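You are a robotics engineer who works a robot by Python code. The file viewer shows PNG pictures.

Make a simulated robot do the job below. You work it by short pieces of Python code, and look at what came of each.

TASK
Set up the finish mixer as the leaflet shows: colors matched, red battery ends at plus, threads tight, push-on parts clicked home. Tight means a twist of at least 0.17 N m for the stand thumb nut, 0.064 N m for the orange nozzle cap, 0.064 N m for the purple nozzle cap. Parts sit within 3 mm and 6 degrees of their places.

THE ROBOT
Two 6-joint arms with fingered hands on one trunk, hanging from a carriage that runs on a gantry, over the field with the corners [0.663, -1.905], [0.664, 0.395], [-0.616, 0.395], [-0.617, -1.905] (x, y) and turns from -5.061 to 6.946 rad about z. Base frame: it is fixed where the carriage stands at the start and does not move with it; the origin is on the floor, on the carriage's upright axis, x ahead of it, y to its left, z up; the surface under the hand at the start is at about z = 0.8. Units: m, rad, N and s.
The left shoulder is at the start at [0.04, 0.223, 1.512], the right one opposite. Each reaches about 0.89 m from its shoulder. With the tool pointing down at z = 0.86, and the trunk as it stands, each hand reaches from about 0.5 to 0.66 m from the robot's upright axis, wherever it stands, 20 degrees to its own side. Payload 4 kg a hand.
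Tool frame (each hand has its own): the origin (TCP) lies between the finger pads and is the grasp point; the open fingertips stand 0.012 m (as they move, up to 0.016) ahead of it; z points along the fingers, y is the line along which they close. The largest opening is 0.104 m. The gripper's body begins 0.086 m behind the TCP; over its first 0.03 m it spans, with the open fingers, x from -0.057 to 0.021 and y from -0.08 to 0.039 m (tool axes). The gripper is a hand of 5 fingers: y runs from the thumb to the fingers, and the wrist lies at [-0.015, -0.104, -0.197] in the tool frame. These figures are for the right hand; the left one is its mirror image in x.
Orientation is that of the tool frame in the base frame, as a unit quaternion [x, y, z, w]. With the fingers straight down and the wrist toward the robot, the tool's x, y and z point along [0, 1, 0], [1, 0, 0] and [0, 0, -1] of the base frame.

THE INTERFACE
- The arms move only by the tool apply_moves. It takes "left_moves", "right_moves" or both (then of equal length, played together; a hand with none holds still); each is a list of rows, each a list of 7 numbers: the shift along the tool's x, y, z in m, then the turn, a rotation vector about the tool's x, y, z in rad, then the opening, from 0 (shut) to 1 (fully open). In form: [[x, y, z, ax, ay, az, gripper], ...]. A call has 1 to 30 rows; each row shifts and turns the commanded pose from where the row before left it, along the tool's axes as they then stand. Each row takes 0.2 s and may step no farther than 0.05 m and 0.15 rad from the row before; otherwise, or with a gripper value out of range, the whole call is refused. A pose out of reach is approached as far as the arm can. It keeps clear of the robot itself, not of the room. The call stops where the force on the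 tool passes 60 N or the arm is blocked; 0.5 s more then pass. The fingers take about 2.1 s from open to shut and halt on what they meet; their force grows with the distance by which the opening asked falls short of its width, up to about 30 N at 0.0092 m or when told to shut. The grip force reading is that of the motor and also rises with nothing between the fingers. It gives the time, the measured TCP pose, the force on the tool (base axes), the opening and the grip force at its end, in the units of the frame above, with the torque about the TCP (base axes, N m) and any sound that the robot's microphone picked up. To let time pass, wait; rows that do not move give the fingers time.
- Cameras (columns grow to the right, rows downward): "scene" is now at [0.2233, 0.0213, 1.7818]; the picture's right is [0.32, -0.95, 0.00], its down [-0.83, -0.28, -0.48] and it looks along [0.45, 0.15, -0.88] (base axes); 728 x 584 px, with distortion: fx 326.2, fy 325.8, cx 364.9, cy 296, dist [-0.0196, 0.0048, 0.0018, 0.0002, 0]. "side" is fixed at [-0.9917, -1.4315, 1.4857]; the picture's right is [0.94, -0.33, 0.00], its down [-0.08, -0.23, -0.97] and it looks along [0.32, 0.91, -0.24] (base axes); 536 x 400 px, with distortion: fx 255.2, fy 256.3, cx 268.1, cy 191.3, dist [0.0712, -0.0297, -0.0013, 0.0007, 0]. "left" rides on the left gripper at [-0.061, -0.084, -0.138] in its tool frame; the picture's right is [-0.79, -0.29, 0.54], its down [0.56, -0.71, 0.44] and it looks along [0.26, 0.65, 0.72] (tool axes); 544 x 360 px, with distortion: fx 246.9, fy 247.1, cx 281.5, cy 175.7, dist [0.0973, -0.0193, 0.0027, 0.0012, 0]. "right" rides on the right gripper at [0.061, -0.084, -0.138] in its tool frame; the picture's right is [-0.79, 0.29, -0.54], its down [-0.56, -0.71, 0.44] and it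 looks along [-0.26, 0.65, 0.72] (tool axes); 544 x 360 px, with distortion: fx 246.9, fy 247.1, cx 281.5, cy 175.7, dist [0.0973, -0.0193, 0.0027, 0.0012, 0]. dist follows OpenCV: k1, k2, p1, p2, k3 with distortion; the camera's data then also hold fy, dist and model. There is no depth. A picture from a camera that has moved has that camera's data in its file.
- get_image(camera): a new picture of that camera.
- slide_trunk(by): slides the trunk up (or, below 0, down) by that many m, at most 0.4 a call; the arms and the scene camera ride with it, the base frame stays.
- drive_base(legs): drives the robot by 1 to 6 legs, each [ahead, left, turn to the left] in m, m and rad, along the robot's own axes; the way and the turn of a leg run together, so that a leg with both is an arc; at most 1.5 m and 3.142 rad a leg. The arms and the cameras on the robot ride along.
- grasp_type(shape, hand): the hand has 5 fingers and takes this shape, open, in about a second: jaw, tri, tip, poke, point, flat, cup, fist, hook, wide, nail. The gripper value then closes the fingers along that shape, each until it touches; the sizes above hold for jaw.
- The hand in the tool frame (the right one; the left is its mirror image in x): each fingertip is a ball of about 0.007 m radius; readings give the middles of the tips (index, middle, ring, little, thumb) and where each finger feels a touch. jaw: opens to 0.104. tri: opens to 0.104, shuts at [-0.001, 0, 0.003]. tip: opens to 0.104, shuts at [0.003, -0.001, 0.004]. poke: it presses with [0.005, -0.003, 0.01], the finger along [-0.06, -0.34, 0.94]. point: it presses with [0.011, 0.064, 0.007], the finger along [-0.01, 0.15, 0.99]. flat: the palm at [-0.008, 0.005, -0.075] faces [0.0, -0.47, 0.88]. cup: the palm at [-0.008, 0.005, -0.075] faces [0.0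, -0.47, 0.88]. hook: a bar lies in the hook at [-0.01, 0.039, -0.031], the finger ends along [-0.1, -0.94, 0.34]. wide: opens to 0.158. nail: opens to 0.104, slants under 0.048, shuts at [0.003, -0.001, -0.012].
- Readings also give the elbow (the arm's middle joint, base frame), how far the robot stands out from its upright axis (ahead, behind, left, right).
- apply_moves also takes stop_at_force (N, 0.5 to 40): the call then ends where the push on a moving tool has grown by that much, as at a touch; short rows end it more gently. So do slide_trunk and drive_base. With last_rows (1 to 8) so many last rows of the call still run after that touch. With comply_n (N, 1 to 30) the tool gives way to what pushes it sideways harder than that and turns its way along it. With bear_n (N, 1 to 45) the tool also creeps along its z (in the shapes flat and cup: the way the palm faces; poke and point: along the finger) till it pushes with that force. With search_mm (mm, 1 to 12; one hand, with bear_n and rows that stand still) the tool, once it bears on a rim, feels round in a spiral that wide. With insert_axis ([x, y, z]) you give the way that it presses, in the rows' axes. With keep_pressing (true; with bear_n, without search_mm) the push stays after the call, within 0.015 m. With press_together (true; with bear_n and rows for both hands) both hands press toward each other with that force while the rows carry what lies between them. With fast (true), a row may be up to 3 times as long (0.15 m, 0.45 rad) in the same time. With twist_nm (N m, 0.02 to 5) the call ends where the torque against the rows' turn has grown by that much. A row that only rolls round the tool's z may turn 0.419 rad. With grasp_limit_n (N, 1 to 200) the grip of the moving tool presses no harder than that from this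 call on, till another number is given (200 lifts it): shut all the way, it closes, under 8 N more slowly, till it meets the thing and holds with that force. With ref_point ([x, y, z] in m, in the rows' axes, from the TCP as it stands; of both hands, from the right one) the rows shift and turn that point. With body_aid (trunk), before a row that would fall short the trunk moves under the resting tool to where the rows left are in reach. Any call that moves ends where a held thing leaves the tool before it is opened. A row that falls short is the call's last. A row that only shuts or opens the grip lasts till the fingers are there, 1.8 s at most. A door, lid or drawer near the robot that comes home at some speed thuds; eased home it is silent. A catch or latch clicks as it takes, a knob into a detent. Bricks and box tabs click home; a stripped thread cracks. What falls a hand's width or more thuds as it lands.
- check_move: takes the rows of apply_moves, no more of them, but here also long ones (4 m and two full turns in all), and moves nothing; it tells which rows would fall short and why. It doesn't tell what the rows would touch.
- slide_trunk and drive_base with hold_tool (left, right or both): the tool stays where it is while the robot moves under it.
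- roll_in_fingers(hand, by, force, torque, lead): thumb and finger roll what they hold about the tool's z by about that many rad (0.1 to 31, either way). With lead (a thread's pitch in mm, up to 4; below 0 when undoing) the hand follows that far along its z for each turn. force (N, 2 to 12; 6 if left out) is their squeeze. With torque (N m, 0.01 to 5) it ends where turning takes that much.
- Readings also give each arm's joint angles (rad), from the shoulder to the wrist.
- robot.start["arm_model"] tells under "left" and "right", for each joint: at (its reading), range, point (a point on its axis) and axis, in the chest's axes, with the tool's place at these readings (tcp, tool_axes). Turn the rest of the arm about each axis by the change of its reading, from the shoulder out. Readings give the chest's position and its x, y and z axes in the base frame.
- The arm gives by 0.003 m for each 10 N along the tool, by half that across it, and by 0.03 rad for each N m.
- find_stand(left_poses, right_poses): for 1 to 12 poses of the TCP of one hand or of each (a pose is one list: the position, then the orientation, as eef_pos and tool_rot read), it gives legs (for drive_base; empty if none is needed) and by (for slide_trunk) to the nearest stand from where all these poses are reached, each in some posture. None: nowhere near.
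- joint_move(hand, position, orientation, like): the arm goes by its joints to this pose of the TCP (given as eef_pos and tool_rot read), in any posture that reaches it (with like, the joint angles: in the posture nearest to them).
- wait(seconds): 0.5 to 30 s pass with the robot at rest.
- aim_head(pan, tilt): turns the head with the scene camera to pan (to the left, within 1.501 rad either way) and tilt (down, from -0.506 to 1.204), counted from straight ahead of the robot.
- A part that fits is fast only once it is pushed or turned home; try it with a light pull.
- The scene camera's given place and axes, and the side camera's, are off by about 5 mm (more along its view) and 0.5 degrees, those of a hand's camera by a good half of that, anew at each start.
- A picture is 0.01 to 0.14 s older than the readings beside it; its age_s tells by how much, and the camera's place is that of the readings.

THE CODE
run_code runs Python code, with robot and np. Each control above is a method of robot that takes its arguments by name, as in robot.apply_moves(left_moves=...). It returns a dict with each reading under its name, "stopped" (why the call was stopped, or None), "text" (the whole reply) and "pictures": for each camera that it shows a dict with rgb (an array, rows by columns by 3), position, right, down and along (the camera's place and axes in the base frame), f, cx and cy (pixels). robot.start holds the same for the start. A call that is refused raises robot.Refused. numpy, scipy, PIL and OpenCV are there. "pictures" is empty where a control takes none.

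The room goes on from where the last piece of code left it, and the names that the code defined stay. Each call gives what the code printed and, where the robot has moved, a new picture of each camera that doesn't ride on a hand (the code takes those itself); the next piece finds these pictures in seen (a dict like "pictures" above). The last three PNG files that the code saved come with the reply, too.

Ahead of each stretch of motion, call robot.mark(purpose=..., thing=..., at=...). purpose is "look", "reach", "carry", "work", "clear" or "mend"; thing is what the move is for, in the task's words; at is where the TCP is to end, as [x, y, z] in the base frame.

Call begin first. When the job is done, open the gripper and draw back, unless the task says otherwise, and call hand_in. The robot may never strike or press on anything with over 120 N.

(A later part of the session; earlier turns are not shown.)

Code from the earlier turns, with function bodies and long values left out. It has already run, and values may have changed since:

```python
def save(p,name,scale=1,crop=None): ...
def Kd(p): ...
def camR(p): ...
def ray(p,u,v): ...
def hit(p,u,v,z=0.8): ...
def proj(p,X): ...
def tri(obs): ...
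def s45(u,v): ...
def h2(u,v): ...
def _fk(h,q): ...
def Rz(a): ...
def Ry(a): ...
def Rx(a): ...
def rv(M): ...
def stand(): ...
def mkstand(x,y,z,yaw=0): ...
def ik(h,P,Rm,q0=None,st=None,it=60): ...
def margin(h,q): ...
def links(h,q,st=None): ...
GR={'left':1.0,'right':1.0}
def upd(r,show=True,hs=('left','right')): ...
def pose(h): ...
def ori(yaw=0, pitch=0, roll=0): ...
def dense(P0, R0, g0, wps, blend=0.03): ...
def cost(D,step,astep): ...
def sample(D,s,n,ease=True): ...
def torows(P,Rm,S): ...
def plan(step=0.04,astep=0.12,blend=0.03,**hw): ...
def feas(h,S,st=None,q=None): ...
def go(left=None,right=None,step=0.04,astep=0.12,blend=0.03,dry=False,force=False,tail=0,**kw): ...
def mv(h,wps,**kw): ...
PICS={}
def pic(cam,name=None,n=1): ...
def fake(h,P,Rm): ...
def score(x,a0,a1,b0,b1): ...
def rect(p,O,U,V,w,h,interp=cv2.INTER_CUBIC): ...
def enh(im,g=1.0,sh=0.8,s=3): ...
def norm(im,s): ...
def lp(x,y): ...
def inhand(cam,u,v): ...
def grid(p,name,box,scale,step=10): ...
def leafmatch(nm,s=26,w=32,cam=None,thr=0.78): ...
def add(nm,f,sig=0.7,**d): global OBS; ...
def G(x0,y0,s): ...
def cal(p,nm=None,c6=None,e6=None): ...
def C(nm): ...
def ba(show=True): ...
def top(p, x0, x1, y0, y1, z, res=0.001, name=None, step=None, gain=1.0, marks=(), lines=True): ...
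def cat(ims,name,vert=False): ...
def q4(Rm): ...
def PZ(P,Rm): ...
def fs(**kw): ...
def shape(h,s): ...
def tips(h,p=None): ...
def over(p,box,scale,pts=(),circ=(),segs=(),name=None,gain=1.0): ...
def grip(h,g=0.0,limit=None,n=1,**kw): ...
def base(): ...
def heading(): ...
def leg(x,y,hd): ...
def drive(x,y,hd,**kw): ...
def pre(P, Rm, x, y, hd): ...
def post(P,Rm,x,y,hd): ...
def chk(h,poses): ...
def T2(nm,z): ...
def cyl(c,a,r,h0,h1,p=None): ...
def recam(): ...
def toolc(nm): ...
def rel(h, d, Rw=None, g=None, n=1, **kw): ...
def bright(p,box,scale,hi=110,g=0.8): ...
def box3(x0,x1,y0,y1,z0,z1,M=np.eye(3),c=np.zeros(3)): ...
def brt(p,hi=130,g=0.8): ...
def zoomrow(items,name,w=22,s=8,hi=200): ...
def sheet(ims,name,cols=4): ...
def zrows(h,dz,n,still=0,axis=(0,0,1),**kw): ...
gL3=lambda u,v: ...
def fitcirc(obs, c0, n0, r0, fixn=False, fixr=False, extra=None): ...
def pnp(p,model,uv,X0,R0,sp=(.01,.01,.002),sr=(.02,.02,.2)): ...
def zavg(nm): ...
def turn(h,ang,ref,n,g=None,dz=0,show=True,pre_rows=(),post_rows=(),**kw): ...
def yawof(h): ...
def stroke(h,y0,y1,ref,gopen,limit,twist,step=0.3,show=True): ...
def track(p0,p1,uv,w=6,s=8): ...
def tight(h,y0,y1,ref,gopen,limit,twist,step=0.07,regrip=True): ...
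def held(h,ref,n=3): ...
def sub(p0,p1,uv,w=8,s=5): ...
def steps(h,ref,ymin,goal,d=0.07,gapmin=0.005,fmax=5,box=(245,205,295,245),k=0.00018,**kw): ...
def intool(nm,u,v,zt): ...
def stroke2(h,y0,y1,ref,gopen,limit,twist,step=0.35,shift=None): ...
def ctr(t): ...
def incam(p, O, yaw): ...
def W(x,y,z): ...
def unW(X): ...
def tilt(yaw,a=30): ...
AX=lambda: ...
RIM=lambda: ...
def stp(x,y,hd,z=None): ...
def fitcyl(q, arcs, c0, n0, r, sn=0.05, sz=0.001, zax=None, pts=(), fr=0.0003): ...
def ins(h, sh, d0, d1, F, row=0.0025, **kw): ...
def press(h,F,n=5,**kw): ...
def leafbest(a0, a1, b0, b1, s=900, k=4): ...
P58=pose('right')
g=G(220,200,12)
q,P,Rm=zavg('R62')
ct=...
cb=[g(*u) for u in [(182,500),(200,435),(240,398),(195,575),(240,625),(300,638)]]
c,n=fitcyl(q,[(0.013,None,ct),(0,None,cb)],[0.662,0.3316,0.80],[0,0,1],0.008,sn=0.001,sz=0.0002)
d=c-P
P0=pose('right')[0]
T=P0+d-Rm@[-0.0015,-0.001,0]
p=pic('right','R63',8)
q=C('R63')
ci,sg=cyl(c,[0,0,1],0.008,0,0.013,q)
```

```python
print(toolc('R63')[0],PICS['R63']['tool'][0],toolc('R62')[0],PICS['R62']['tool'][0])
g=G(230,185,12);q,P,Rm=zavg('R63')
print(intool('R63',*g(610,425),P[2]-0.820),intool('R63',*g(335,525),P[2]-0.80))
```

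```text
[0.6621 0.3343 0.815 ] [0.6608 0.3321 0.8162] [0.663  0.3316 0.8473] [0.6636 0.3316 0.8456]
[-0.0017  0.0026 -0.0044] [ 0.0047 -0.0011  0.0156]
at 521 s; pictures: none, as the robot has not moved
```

```python
robot.mark(purpose='mend',thing='coupling',at=[0.6615,0.333,0.8135])
upd(robot.apply_moves(right_moves=[[0,0,0,0,0,0,0.21],[0,0.0005,0.0022,0,0,0,0.21]]),hs=('right',));GR['right']=0.21
grip('right',0,limit=12,n=3)
p=pic('right','R64',8);print(toolc('R64')[0])
bright(p,(230,185,310,265),12,150).save('a.png')
```

```text
t 523.0 stopped: None | right joints allow a turn about the tool's z of: [1.92, -1.047]
  right P [0.662  0.3328 0.8116] rot [-0.1 -0.1 30.5] F [-0.4, 0.3, 0.8] T [-0.02, 0.03, 0.02] gap 0.0213 grip 0.1
    right_touch: [-, -, -, -, [0.0031, -0.0229, 0.0119]]
t 524.5 stopped: None | right joints allow a turn about the tool's z of: [1.92, -1.047]
  right P [0.6619 0.3324 0.8117] rot [ 0.   0.  30.4] F [0.6, -0.2, -0.2] T [-0.02, -0.02, 0.0] gap 0.0048 grip 8.7
    right_mean force: [-0.06, 0.06, 0.83]
    right_touch: [[0.0048, 0.0073, 0.0054], [-0.0073, 0.0071, 0.0035], -, -, [-0.0007, -0.0068, 0.0031]]
   tips [[0.0062, 0.0101, 0.0044], [-0.01, 0.0088, 0.0046]] [-0.0015, -0.0117, 0.0033]
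[0.6613 0.3335 0.8142]
at 525 s; pictures: scene, side, a.png
```

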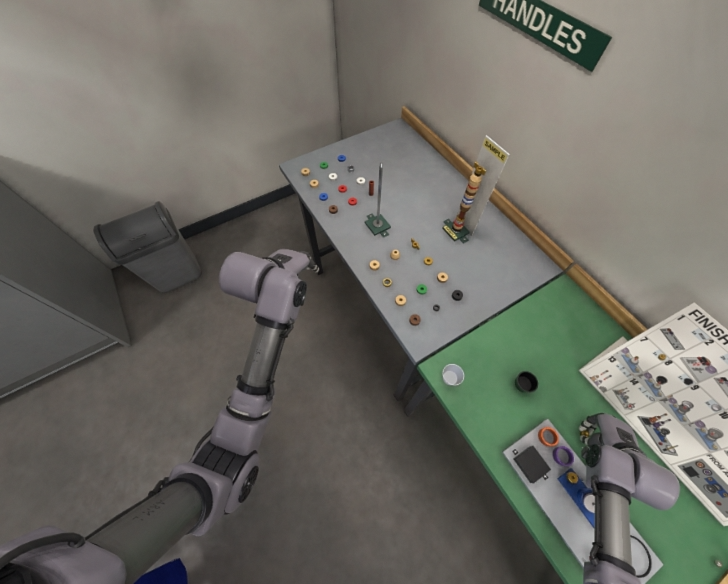

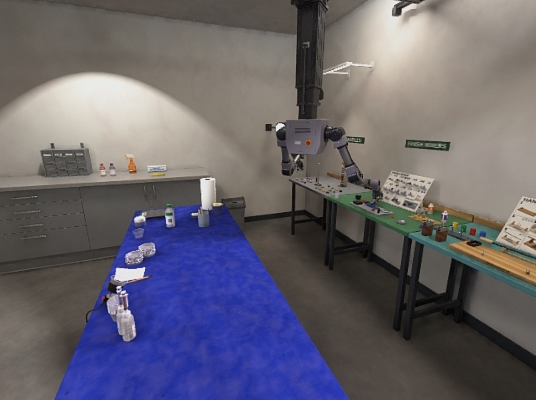

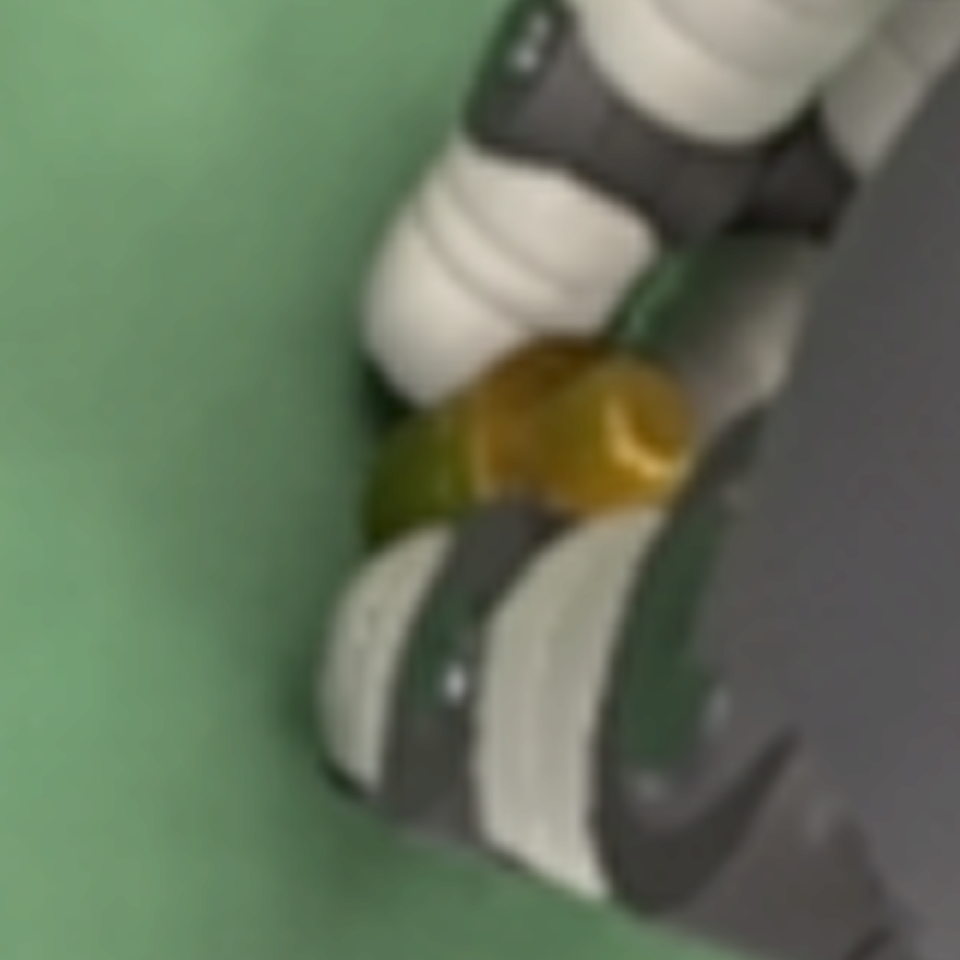

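```python
g=G(190,170,7);q=C('R61');P,Rm=toolc('R61')
mt=[g(*u) for u in [(290,470),(305,395),(350,345),(420,323),(490,345),(550,405),(580,490),(570,565),(305,555),(345,612)]]
mc,mn=fitcyl(q,[(0,None,mt)],RIM()+AX()*0.015,AX(),0.018,sn=0.01,pts=[(0,g(447,478))])
for h in(0.008,0.009,0.010,0.011): print(h,(proj(q,mc+mn*h)-[190,170])*7)
print(P,PICS['R61']['tool'][0],mc-(RIM()+AX()*0.015))
MT=mc.copy()
robot.mark(purpose='carry',thing='coupling',at=[float(x) for x in MT+AX()*0.013])
P,Rm=pose('right')
mv('right',[(P+[0,0,0.02],Rm,0),(P+[-0.015,-0.01,0.095],ori(28),0),(MT+AX()*0.065,tilt(0),0),(MT+AX()*0.033+tilt(0)@[0.0015,0,0],tilt(0),0)],step=0.035,blend=0.025)
p=pic('right','R65',10)
q=C('R65');P,Rm=toolc('R65')
ci,sg=cyl(P+Rm@[-0.0015,0,0.0125],-Rm[:,2],0.008,0,0.013,q);c2,s2=cyl(MT,AX(),0.003,0,0.010,q)
over(brt(q,150),(220,185,310,275),12,circ=ci+c2+[(MT,0.018,AX())],segs=sg+s2,name='a.png');bright(p,(220,185,310,275),12,150).save('b.png')
```

```text
cyl c [0.5394 0.2367 0.8633] n [-0.4972  0.0097  0.8676] dr 0.0001 rms 0.33
0.008 [475.2929 460.7692]
0.009 [479.6686 458.1893]
0.01 [484.0764 455.591 ]
0.011 [488.5167 452.9741]
[0.5253 0.2372 0.8915] [0.5238 0.237  0.8911] [0.0002 0.0001 0.0003]
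t 527.2 stopped: None | right joints allow a turn about the tool's z of: [2.094, -1.222]
  right P [0.5215 0.2415 0.8931] rot [ -0.7 -30.2  -1.2] F [-0.6, 0.0, -0.1] T [0.02, -0.01, -0.03] gap 0.0052 grip 11.5
    right_touch: [[0.0033, 0.0079, 0.004], [-0.0073, 0.0063, 0.0029], -, -, [-0.0006, -0.0064, 0.0035]]
at 527 s; pictures: scene, side, a.png, b.png
```

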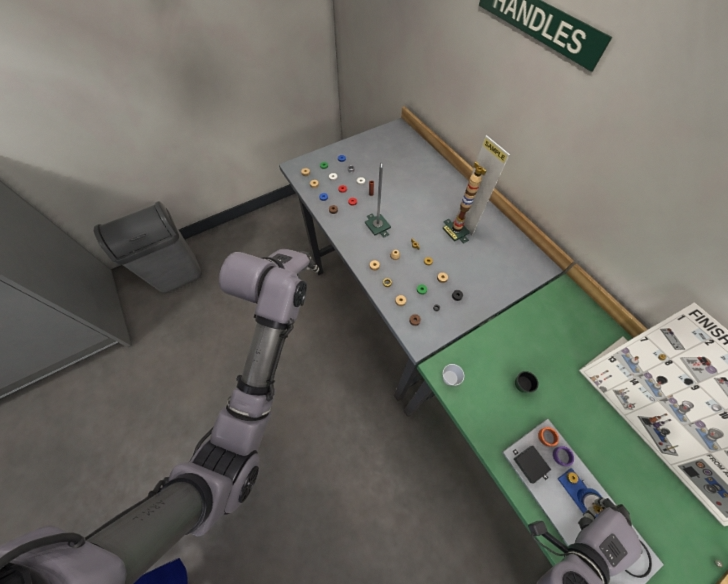

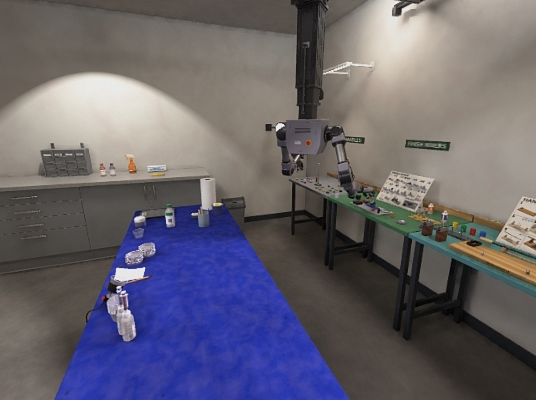

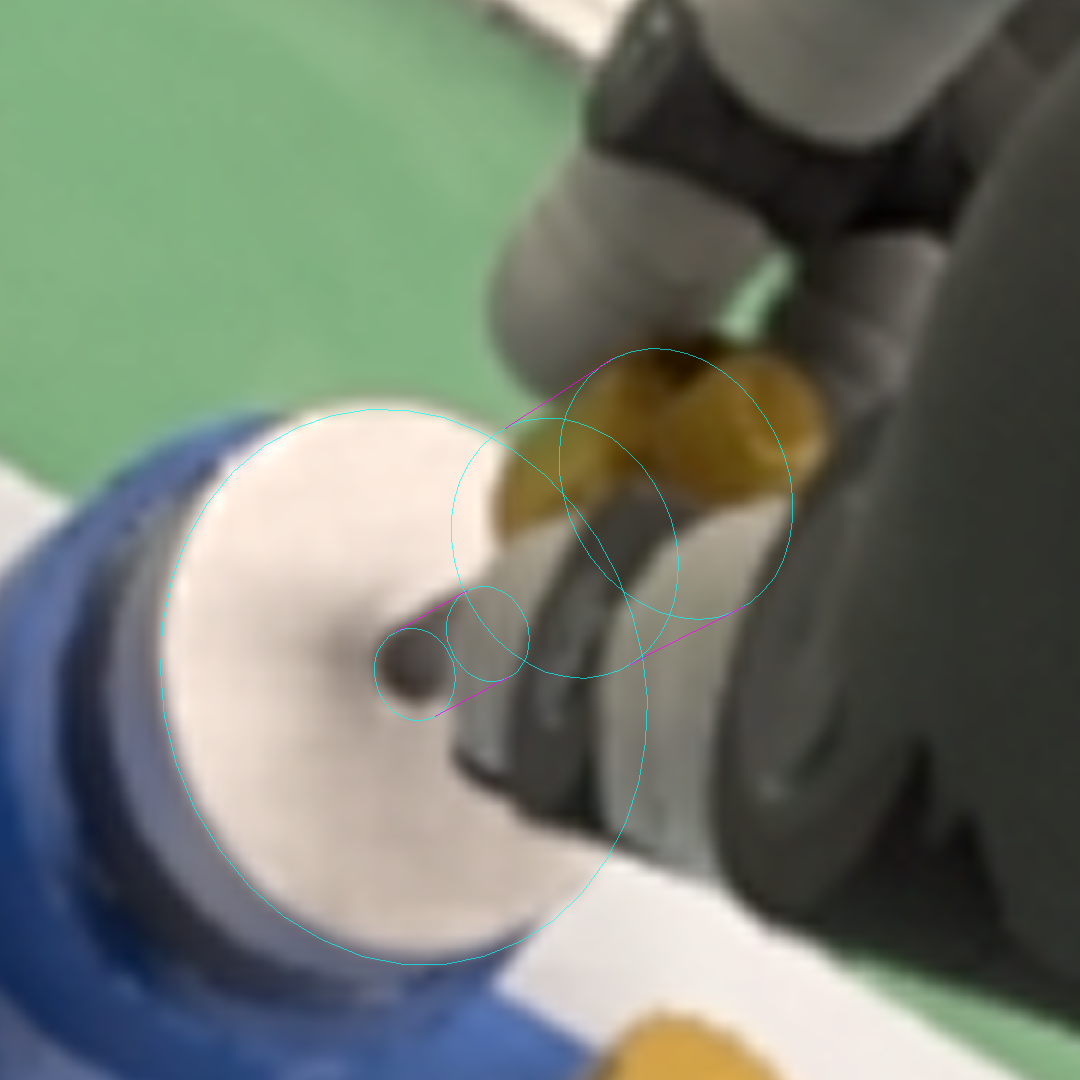

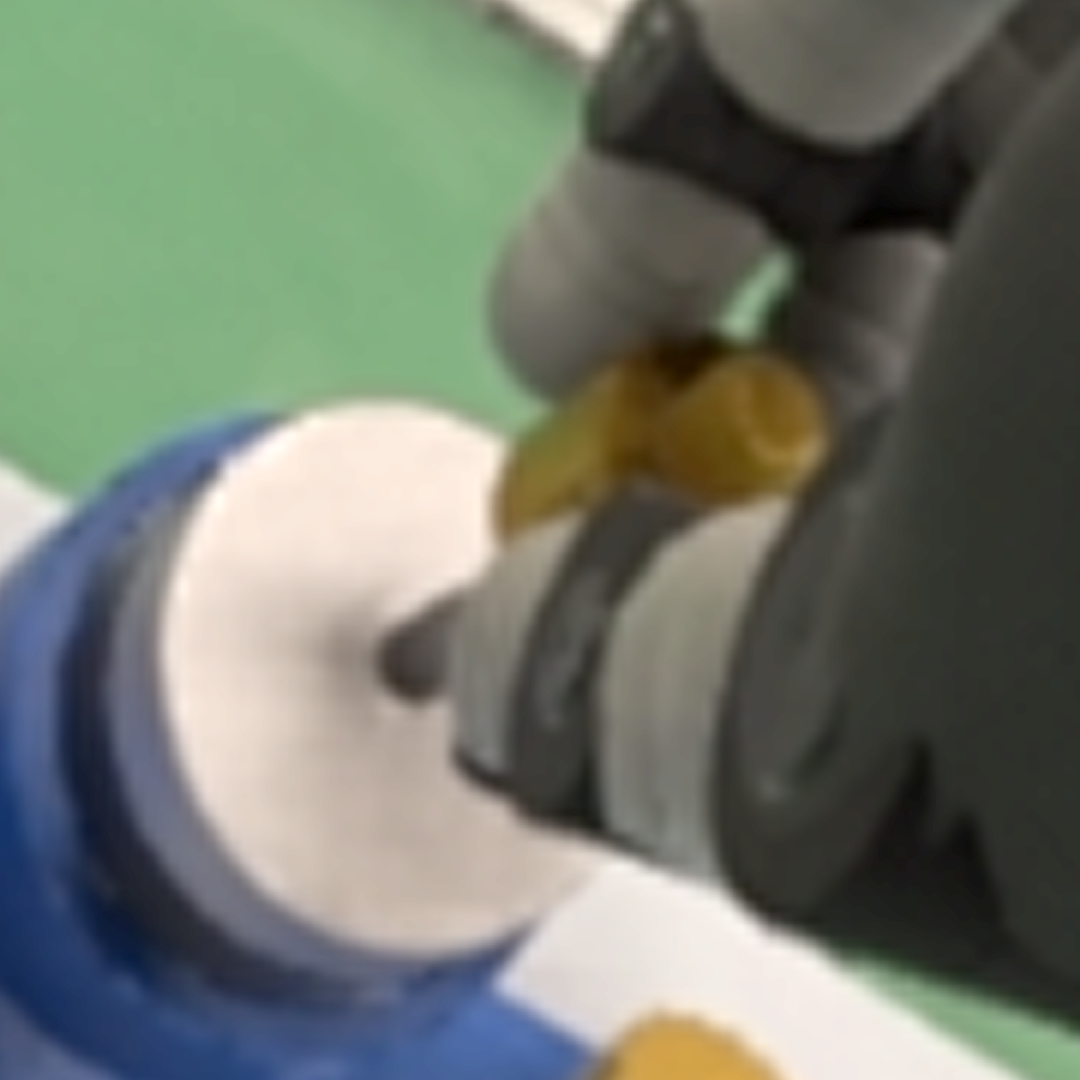

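```python
g=G(220,200,12);q,P,Rm=zavg('R62')
c=np.array([0.6613,0.3312,0.8])
for h in(0.019,0.020,0.021,0.022): print(h,((proj(q,c+[0,0,h])-[220,200])*12).round())
g=G(220,185,12);q=C('R65');P,Rm=toolc('R65')
mt=[g(*u) for u in [(158,640),(175,545),(215,470),(290,415),(380,397),(460,412),(505,438),(175,765),(225,860),(300,925),(400,953),(480,946),(540,918),(590,872)]]
mc,mn=fitcyl(q,[(0,None,mt)],MT,AX(),0.018,sn=0.01,sz=0.0006,pts=[(0,g(415,660))])
sh=Rm.T@(mc+mn*0.0095-P);print('shaft top in tool',sh,'axis',Rm.T@mn)
cb=[g(*u) for u in [(497,525),(497,485),(512,445)]]
ct=[g(*u) for u in [(620,395),(650,355),(700,337),(607,450)]]
nt=[g(*u) for u in [(770,355),(810,380),(828,425),(815,465),(775,465),(738,420),(740,375)]]
for zb in(0.0105,0.0115,0.0125):
    cc,cn=fitcyl(q,[(0,None,cb),(0.013,None,ct),(0.021,0.0035,nt)],P+Rm@[-0.002,0.001,zb],-Rm[:,2],0.008,sn=0.03,sz=0.0001)
    print(zb,'bottom in tool',Rm.T@(cc-P),Rm.T@cn)
ci,sg=cyl(cc,cn,0.008,0,0.013,q);c2,s2=cyl(mc,mn,0.0025,0,0.0095,q);c3,s3=cyl(cc,cn,0.0035,0.013,0.021,q)
over(brt(q,130),(240,200,300,255),18,circ=ci+c2+c3,segs=sg+s2+s3,name='a.png')
q2,P2,R2=zavg('R62');ci,sg=cyl(c,[0,0,1],0.008,0,0.013,q2);c3,s3=cyl(c,[0,0,1],0.0035,0.013,0.021,q2)
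cat([over(brt(q2,140),(230,222,268,260),18,circ=ci+c3,segs=sg+s3),bright(q2,(230,222,268,260),18,140)],'b.png')
```

```text
0.019 [419. 438.]
0.02 [426. 434.]
0.021 [433. 430.]
0.022 [441. 426.]
cyl c [0.5399 0.2373 0.8636] n [-0.501   0.0106  0.8654] dr 0.0001 rms 0.19
shaft top in tool [-0.0028 -0.001   0.025 ] axis [-0.0056 -0.0001 -1.    ]
cyl c [0.5296 0.2375 0.8854] n [-0.4979  0.049   0.8658] dr -0.0004 rms 0.46
0.0105 bottom in tool [-0.0028  0.0011  0.0105] [ 0.0329  0.0022 -0.9995]
cyl c [0.5307 0.2372 0.8849] n [-0.4959  0.0451  0.8672] dr -0.0004 rms 0.45
0.0115 bottom in tool [-0.0032  0.0017  0.0115] [ 0.029   0.0046 -0.9996]
cyl c [0.5317 0.2368 0.8843] n [-0.4937  0.0412  0.8687] dr -0.0004 rms 0.43
0.0125 bottom in tool [-0.0035  0.0024  0.0125] [ 0.0252  0.0074 -0.9997]
at 527 s; pictures: a.png, b.png
```

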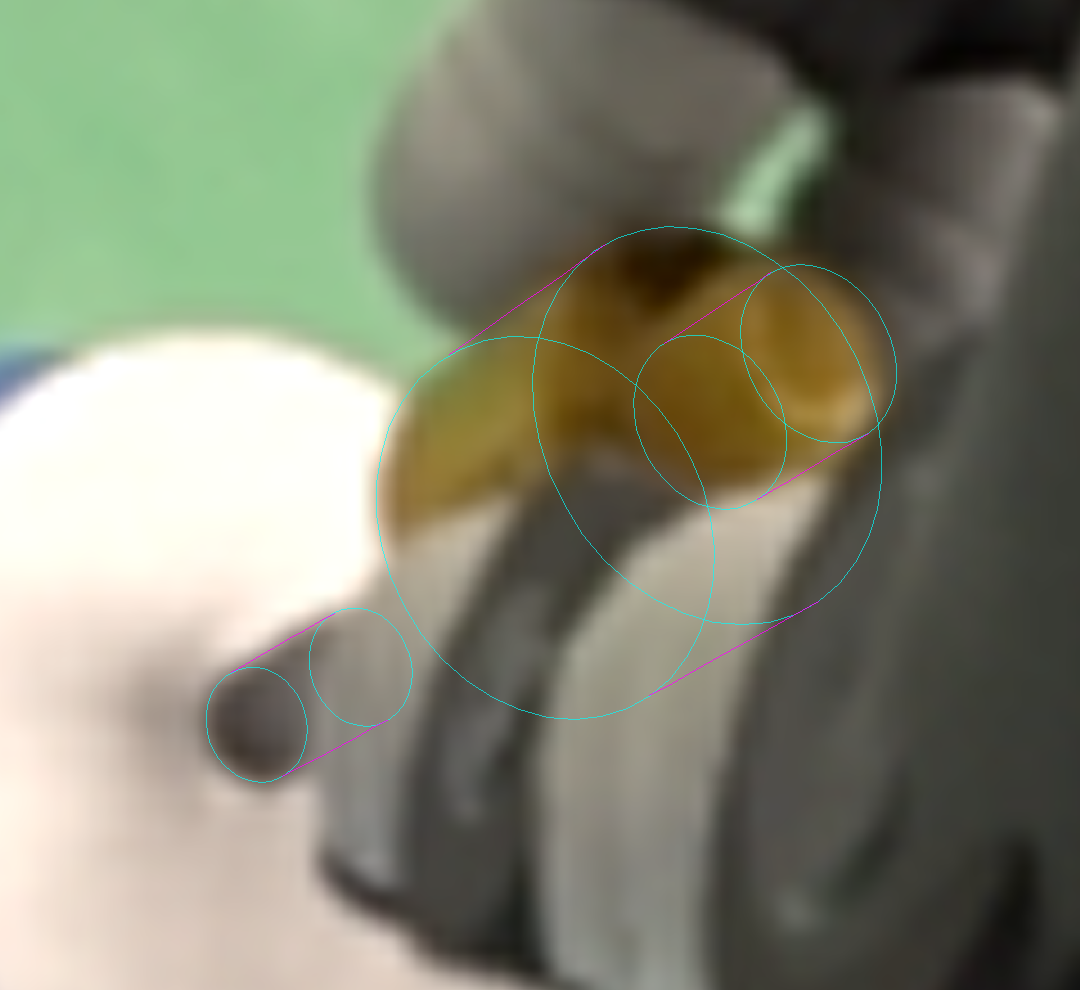

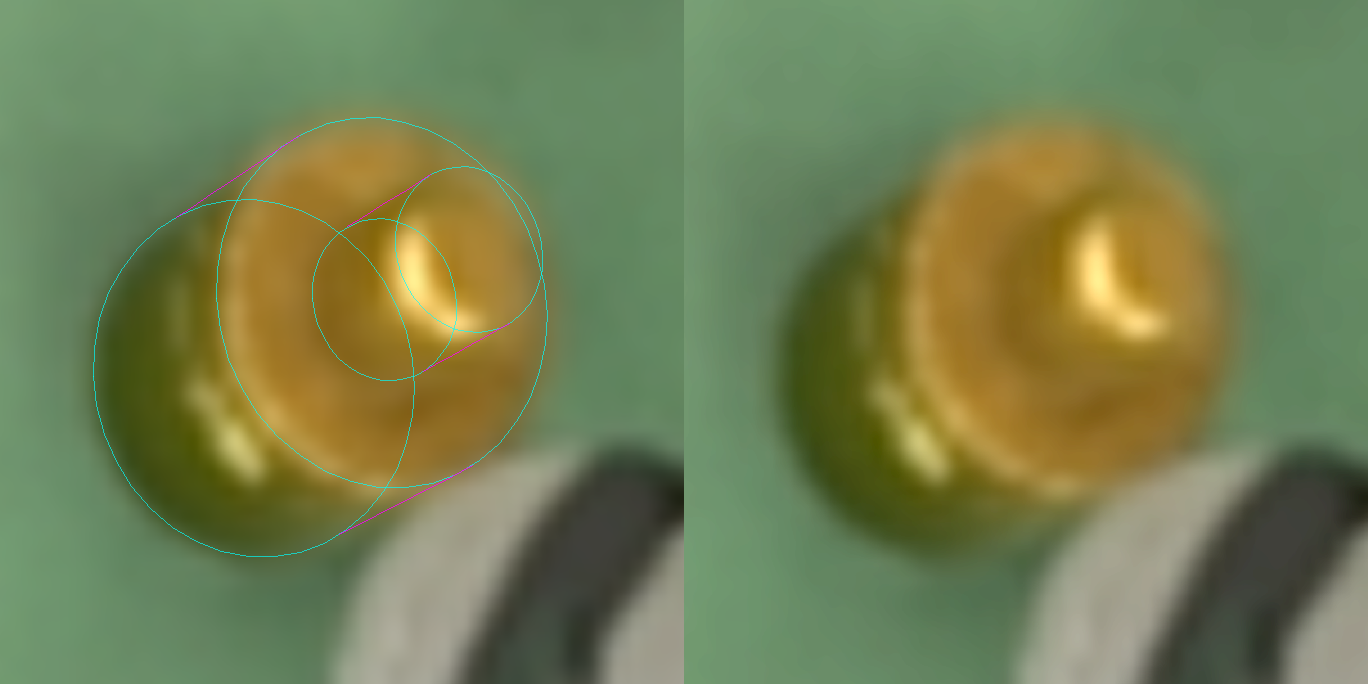

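```python
P65=pose('right')
ins('right',(0.0,-0.0025),0.009,0.017,3,row=0.002)
p=pic('right','R66',10)
bright(p,(220,185,310,275),12,150).save('a.png')
```

```text
t 529.9 stopped: stopped in row 10 (right hand): the force on the tool changed by as much as was asked; the commanded pose now lies on the row's line, as far along as the tool got | right joints allow a turn about the tool's z of: [2.094, -1.047] | heard: snap | stopped in row 10 (right hand): the force on the tool changed by as much as was asked; the commanded pose now lies on the row's line, as far along as the tool got
  right P [0.5304 0.2403 0.8725] rot [ -0.6 -30.1  -1.2] F [-0.2, -0.5, 0.5] T [0.05, -0.04, -0.03] gap 0.005 grip 11.7
    right_touch: [[0.0044, 0.0082, 0.0051], [-0.0065, 0.0068, 0.004], -, -, [-0.0002, -0.0073, 0.004]]
   went (tool) [-0.0009 -0.0026  0.0223] F tool [-0.5  0.1 -0.5]
at 530 s; pictures: scene, side, a.png
```

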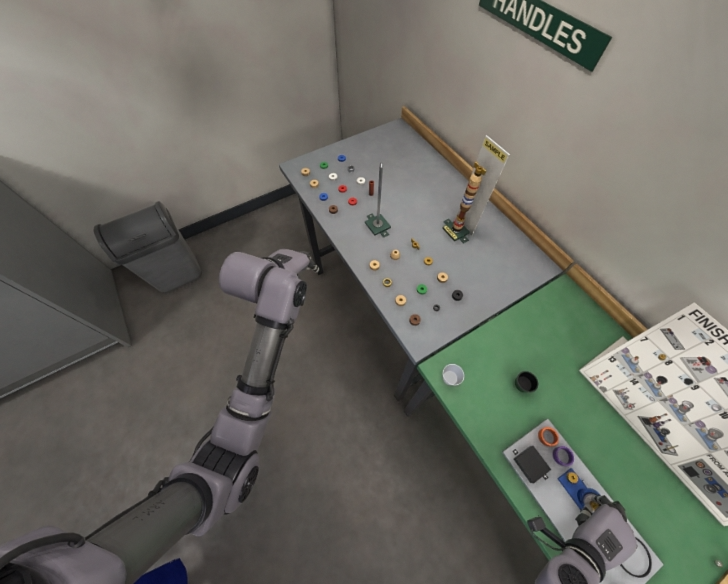

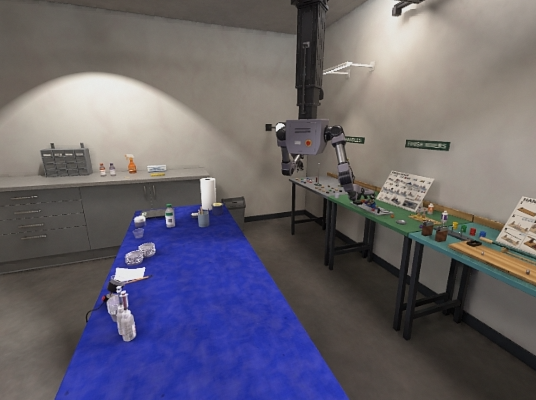

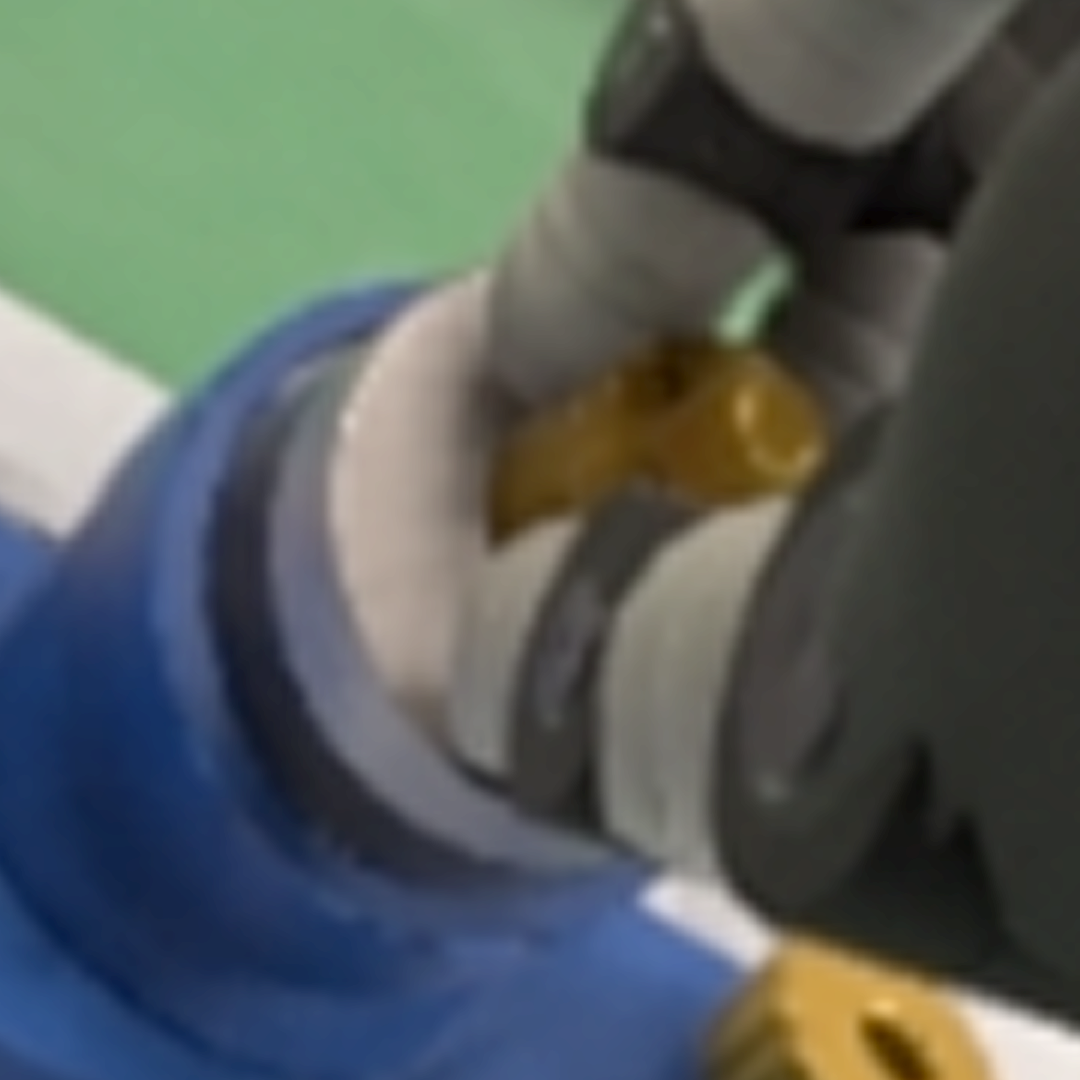

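```python
robot.mark(purpose='work',thing='coupling',at=[float(x) for x in pose('right')[0]])
zrows('right',-0.0025,1,still=2)
p=pic('right','R67',10)
print('motor edge',track(PICS['R66'],PICS['R67'],(249,222),5,4),'socket',track(PICS['R66'],PICS['R67'],(195,208),8,4),'nub',track(PICS['R66'],PICS['R67'],(284,220),4,3))
cat([bright(PICS[n],(220,195,295,270),8,150) for n in('R66','R67')],'a.png')
```

```text
t 530.5 stopped: None | right joints allow a turn about the tool's z of: [2.094, -1.047]
  right P [0.5303 0.2397 0.8749] rot [ -0.6 -30.1  -1.1] F [0.7, 0.0, -0.6] T [0.0, 0.02, -0.01] gap 0.005 grip 12.5
    right_mean force: [0.22, -0.03, -1.48]
    right_touch: [[0.0029, 0.007, 0.0045], [-0.0068, 0.0067, 0.0041], -, -, [-0.0004, -0.0069, 0.0043]]
motor edge [0. 0.] socket [-1.5  1. ] nub [-0.25  0.  ]
at 531 s; pictures: scene, side, a.png
```

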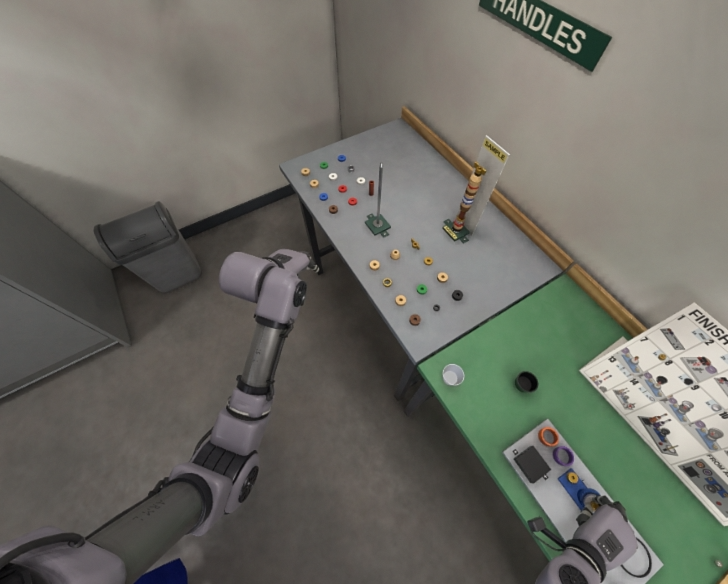

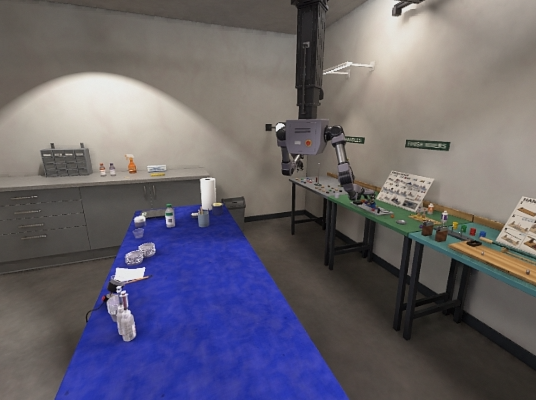

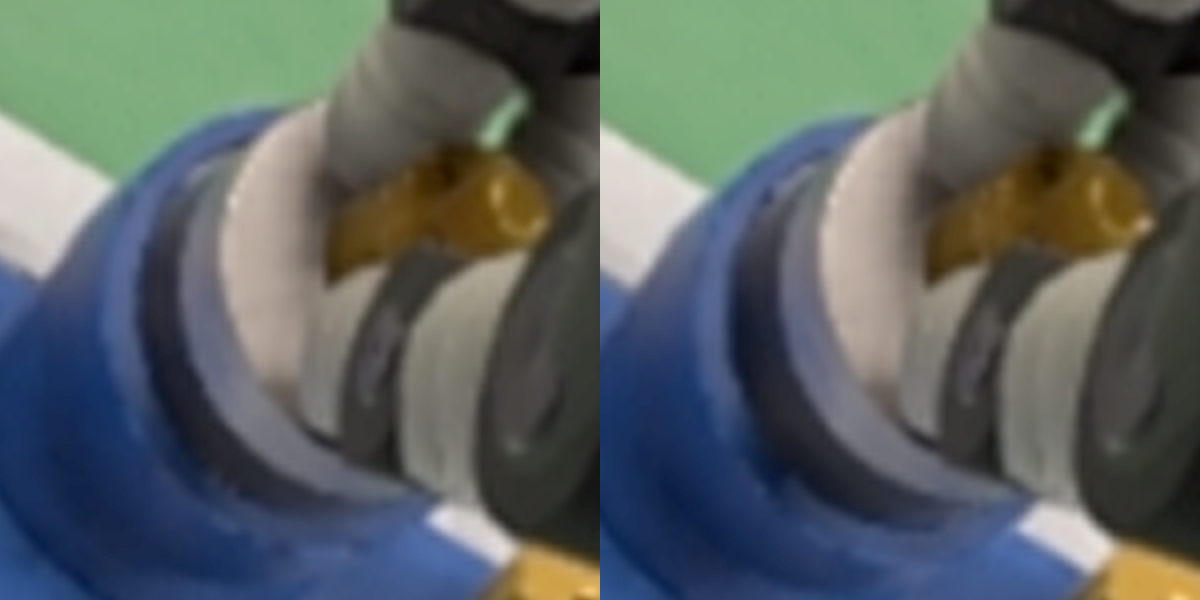

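```python
robot.mark(purpose='clear',thing='coupling',at=[float(x) for x in MT+AX()*0.05])
upd(robot.apply_moves(right_moves=[[0,0,0.003,0,0,0,0],[0,0,0,0,0,0,0],[0,0,0,0,0,0,0.26],[0,0,-0.015,0,0,0,0.3],[0,0,-0.02,0,0,0,0.4]]),hs=('right',));GR['right']=0.4
p=pic('right','R68',10)
bright(p,(200,180,310,290),9,150).save('a.png')
cat([bright(PICS['R62'],(0,0,140,105),6,70)],'b.png')
cat([bright(PICS['R52'],(0,170,120,305),6,90)],'c.png')
```

```text
t 533.0 stopped: None | right joints allow a turn about the tool's z of: [2.094, -1.222]
  right P [0.5134 0.2405 0.904 ] rot [ -0.6 -30.1  -1.2] F [0.7, -0.5, 1.1] T [-0.04, 0.02, -0.02] gap 0.0388 grip 0.0
at 533 s; pictures: scene, side, a.png, b.png, c.png
```

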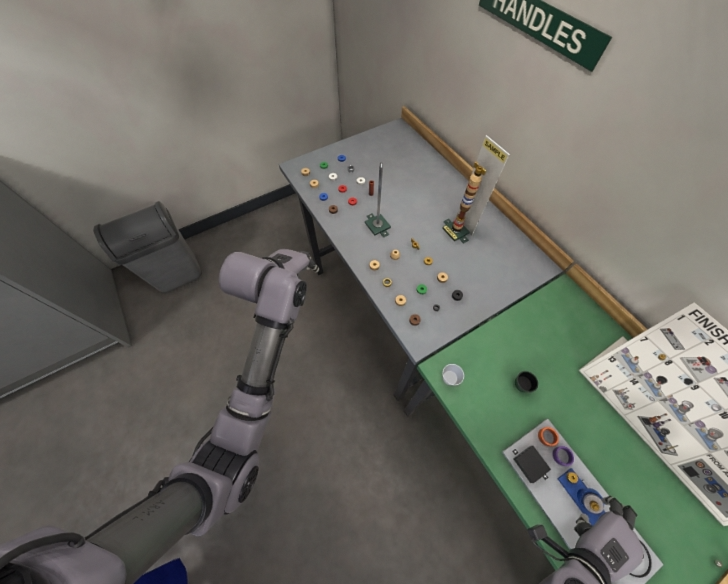

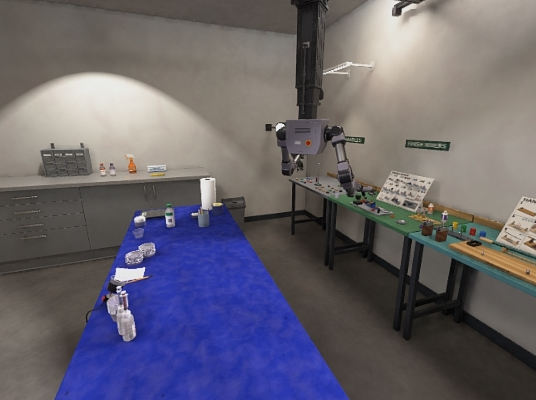

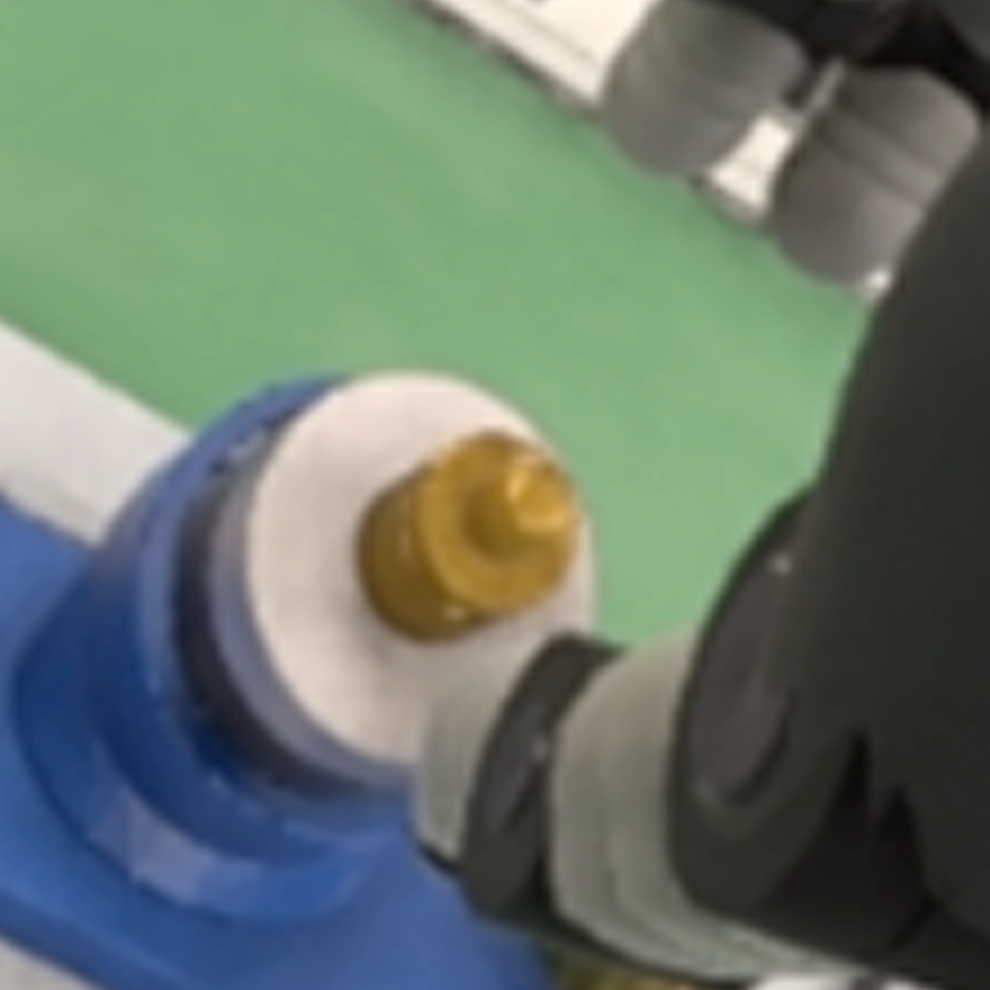

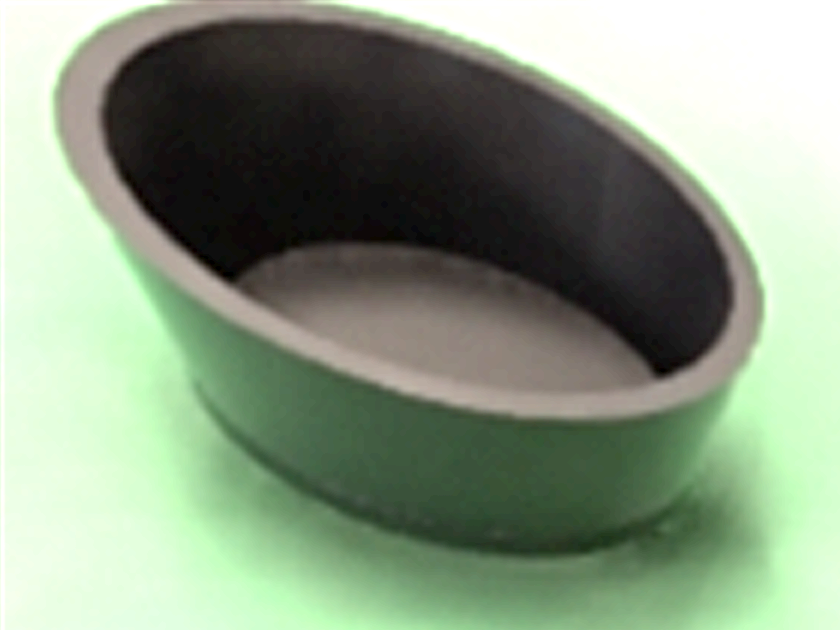

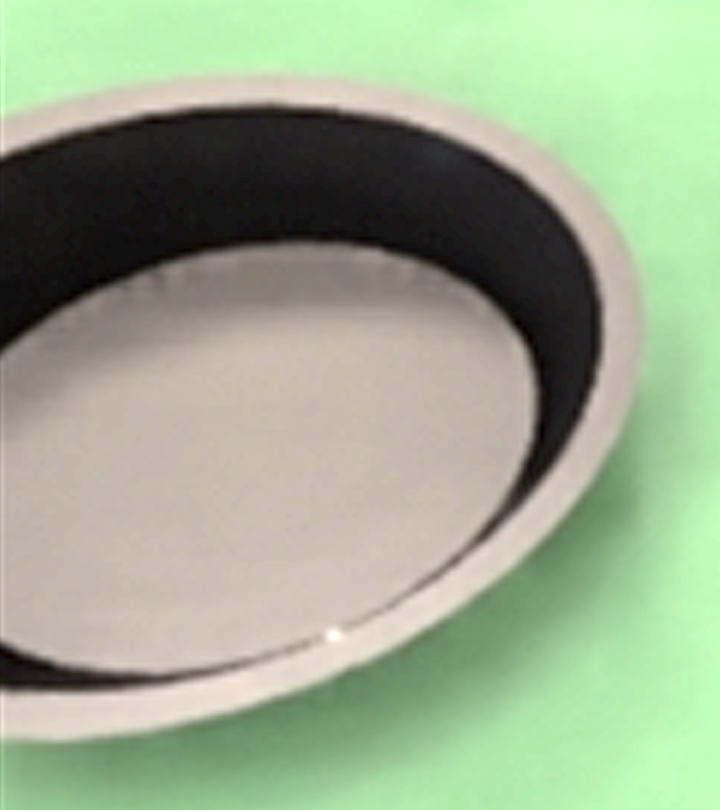

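```python
a=C('R62');b=C('R52');ga=G(0,0,6);gb=G(0,170,6)
ao=[ga(*u) for u in [(55,100),(85,35),(170,3),(350,8),(500,55),(640,135),(735,230),(766,310),(735,378),(650,412),(540,418),(400,392),(250,330),(130,248),(72,165)]]
bo=[gb(*u) for u in [(10,115),(130,85),(280,73),(430,92),(560,155),(630,250),(645,340),(610,460),(530,555),(400,645),(230,712),(60,741)]]
ai=[ga(*u) for u in [(100,110),(135,52),(250,18),(400,35),(550,95),(680,195),(735,295),(700,362),(580,395),(430,372),(280,312),(150,215)]]
bi=[gb(*u) for u in [(10,152),(130,118),(280,104),(430,125),(540,190),(602,320),(570,440),(480,545),(330,632),(180,678),(30,689)]]
af=[ga(*u) for u in [(235,280),(290,250),(380,243),(500,265),(600,315),(655,372)]]
bf=[gb(*u) for u in [(10,345),(150,267),(300,240),(430,262),(515,330),(540,410),(515,490),(60,665),(10,647)]]
hc,_,hr=fitcirc([(a,ao),(b,bo)],[0.62,0.51,0.833],[0,0,1],0.027,fixn=True)
_=fitcirc([(a,ai),(b,bi)],hc,[0,0,1],0.024,fixn=True)
_=fitcirc([(a,af),(b,bf)],hc-[0,0,0.02],[0,0,1],0.02,fixn=True)
ab=[ga(*u) for u in [(195,390),(260,462),(370,520),(500,553),(600,548),(665,515)]]
_=fitcirc([(a,ab)],[hc[0],hc[1],0.801],[0,0,1],0.022,fixn=True,extra=lambda c,n,r:[(c[0]-hc[0])*3000,(c[1]-hc[1])*3000])
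g=G(200,180,9);q=C('R68');P,Rm=toolc('R68')
mt=[g(*u) for u in [(243,570),(260,480),(315,405),(400,370),(480,388),(540,432),(596,590),(265,655),(325,728),(400,762)]]
ct=[g(*u) for u in [(415,510),(435,457),(490,430),(572,565),(520,608),(465,605),(428,565)]]
cb=[g(*u) for u in [(358,550),(378,500),(375,610),(430,641)]]
for hb in(0,0.001,0.002):
    mc,mn=fitcyl(q,[(0,None,mt),(hb+0.013,0.008,ct),(hb,0.008,cb)],MT,AX(),0.018,sn=0.03,sz=0.0006)
print([((proj(q,mc+mn*h)-[200,180])*9).round() for h in(0.020,0.021,0.022,0.023)])
```

```text
c [0.6195 0.5053 0.8359] n [0. 0. 1.] tilt 0.0 r 0.0277 rms 0.49
c [0.6194 0.5055 0.8361] n [0. 0. 1.] tilt 0.0 r 0.0245 rms 0.40
c [0.6192 0.5054 0.8121] n [0. 0. 1.] tilt 0.0 r 0.0202 rms 0.46
c [0.6194 0.5054 0.8088] n [0. 0. 1.] tilt 0.0 r 0.0224 rms 0.24
cyl c [0.5399 0.2368 0.864 ] n [-0.5001  0.0167  0.8658] dr -0.0001 rms 0.39
cyl c [0.54   0.2368 0.8637] n [-0.5123  0.0246  0.8585] dr -0.0001 rms 0.24
cyl c [0.5401 0.2368 0.8635] n [-0.5257  0.0337  0.85  ] dr -0.0001 rms 0.17
[array([524., 505.]), array([529., 502.]), array([534., 499.]), array([539., 496.])]
at 533 s; pictures: none, as the robot has not moved
```

```python
MT=np.array([0.5399,0.2369,0.8637])
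robot.mark(purpose='reach',thing='cup holder',at=[0.6195,0.5054,0.831])
P,Rm=pose('right')
mv('right',[([0.53,0.285,0.925],tilt(8,24),0.5),([0.612,0.49,0.905],ori(40),0.72),([0.6195,0.5054,0.868],ori(42),0.72)],step=0.04,blend=0.03)
p=pic('right','R69',8);pic('scene','S19',4)
q=C('R69')
over(brt(q,120),(190,160,330,300),7,circ=[([0.6195,0.5054,0.836],0.0277,[0,0,1]),([0.6195,0.5054,0.809],0.0224,[0,0,1])],name='a.png');save(p,'b.png',2)
print(toolc('R69')[0])
```

```text
t 535.5 stopped: None | right joints allow a turn about the tool's z of: [1.92, -1.222]
  right P [0.6196 0.5063 0.8663] rot [-0.1 -0.1 41.7] F [0.1, 0.3, 1.1] T [0.0, -0.02, 0.01] gap 0.0764 grip 0.1
[0.6199 0.5045 0.8661]
at 535 s; pictures: scene, side, a.png, b.png
```

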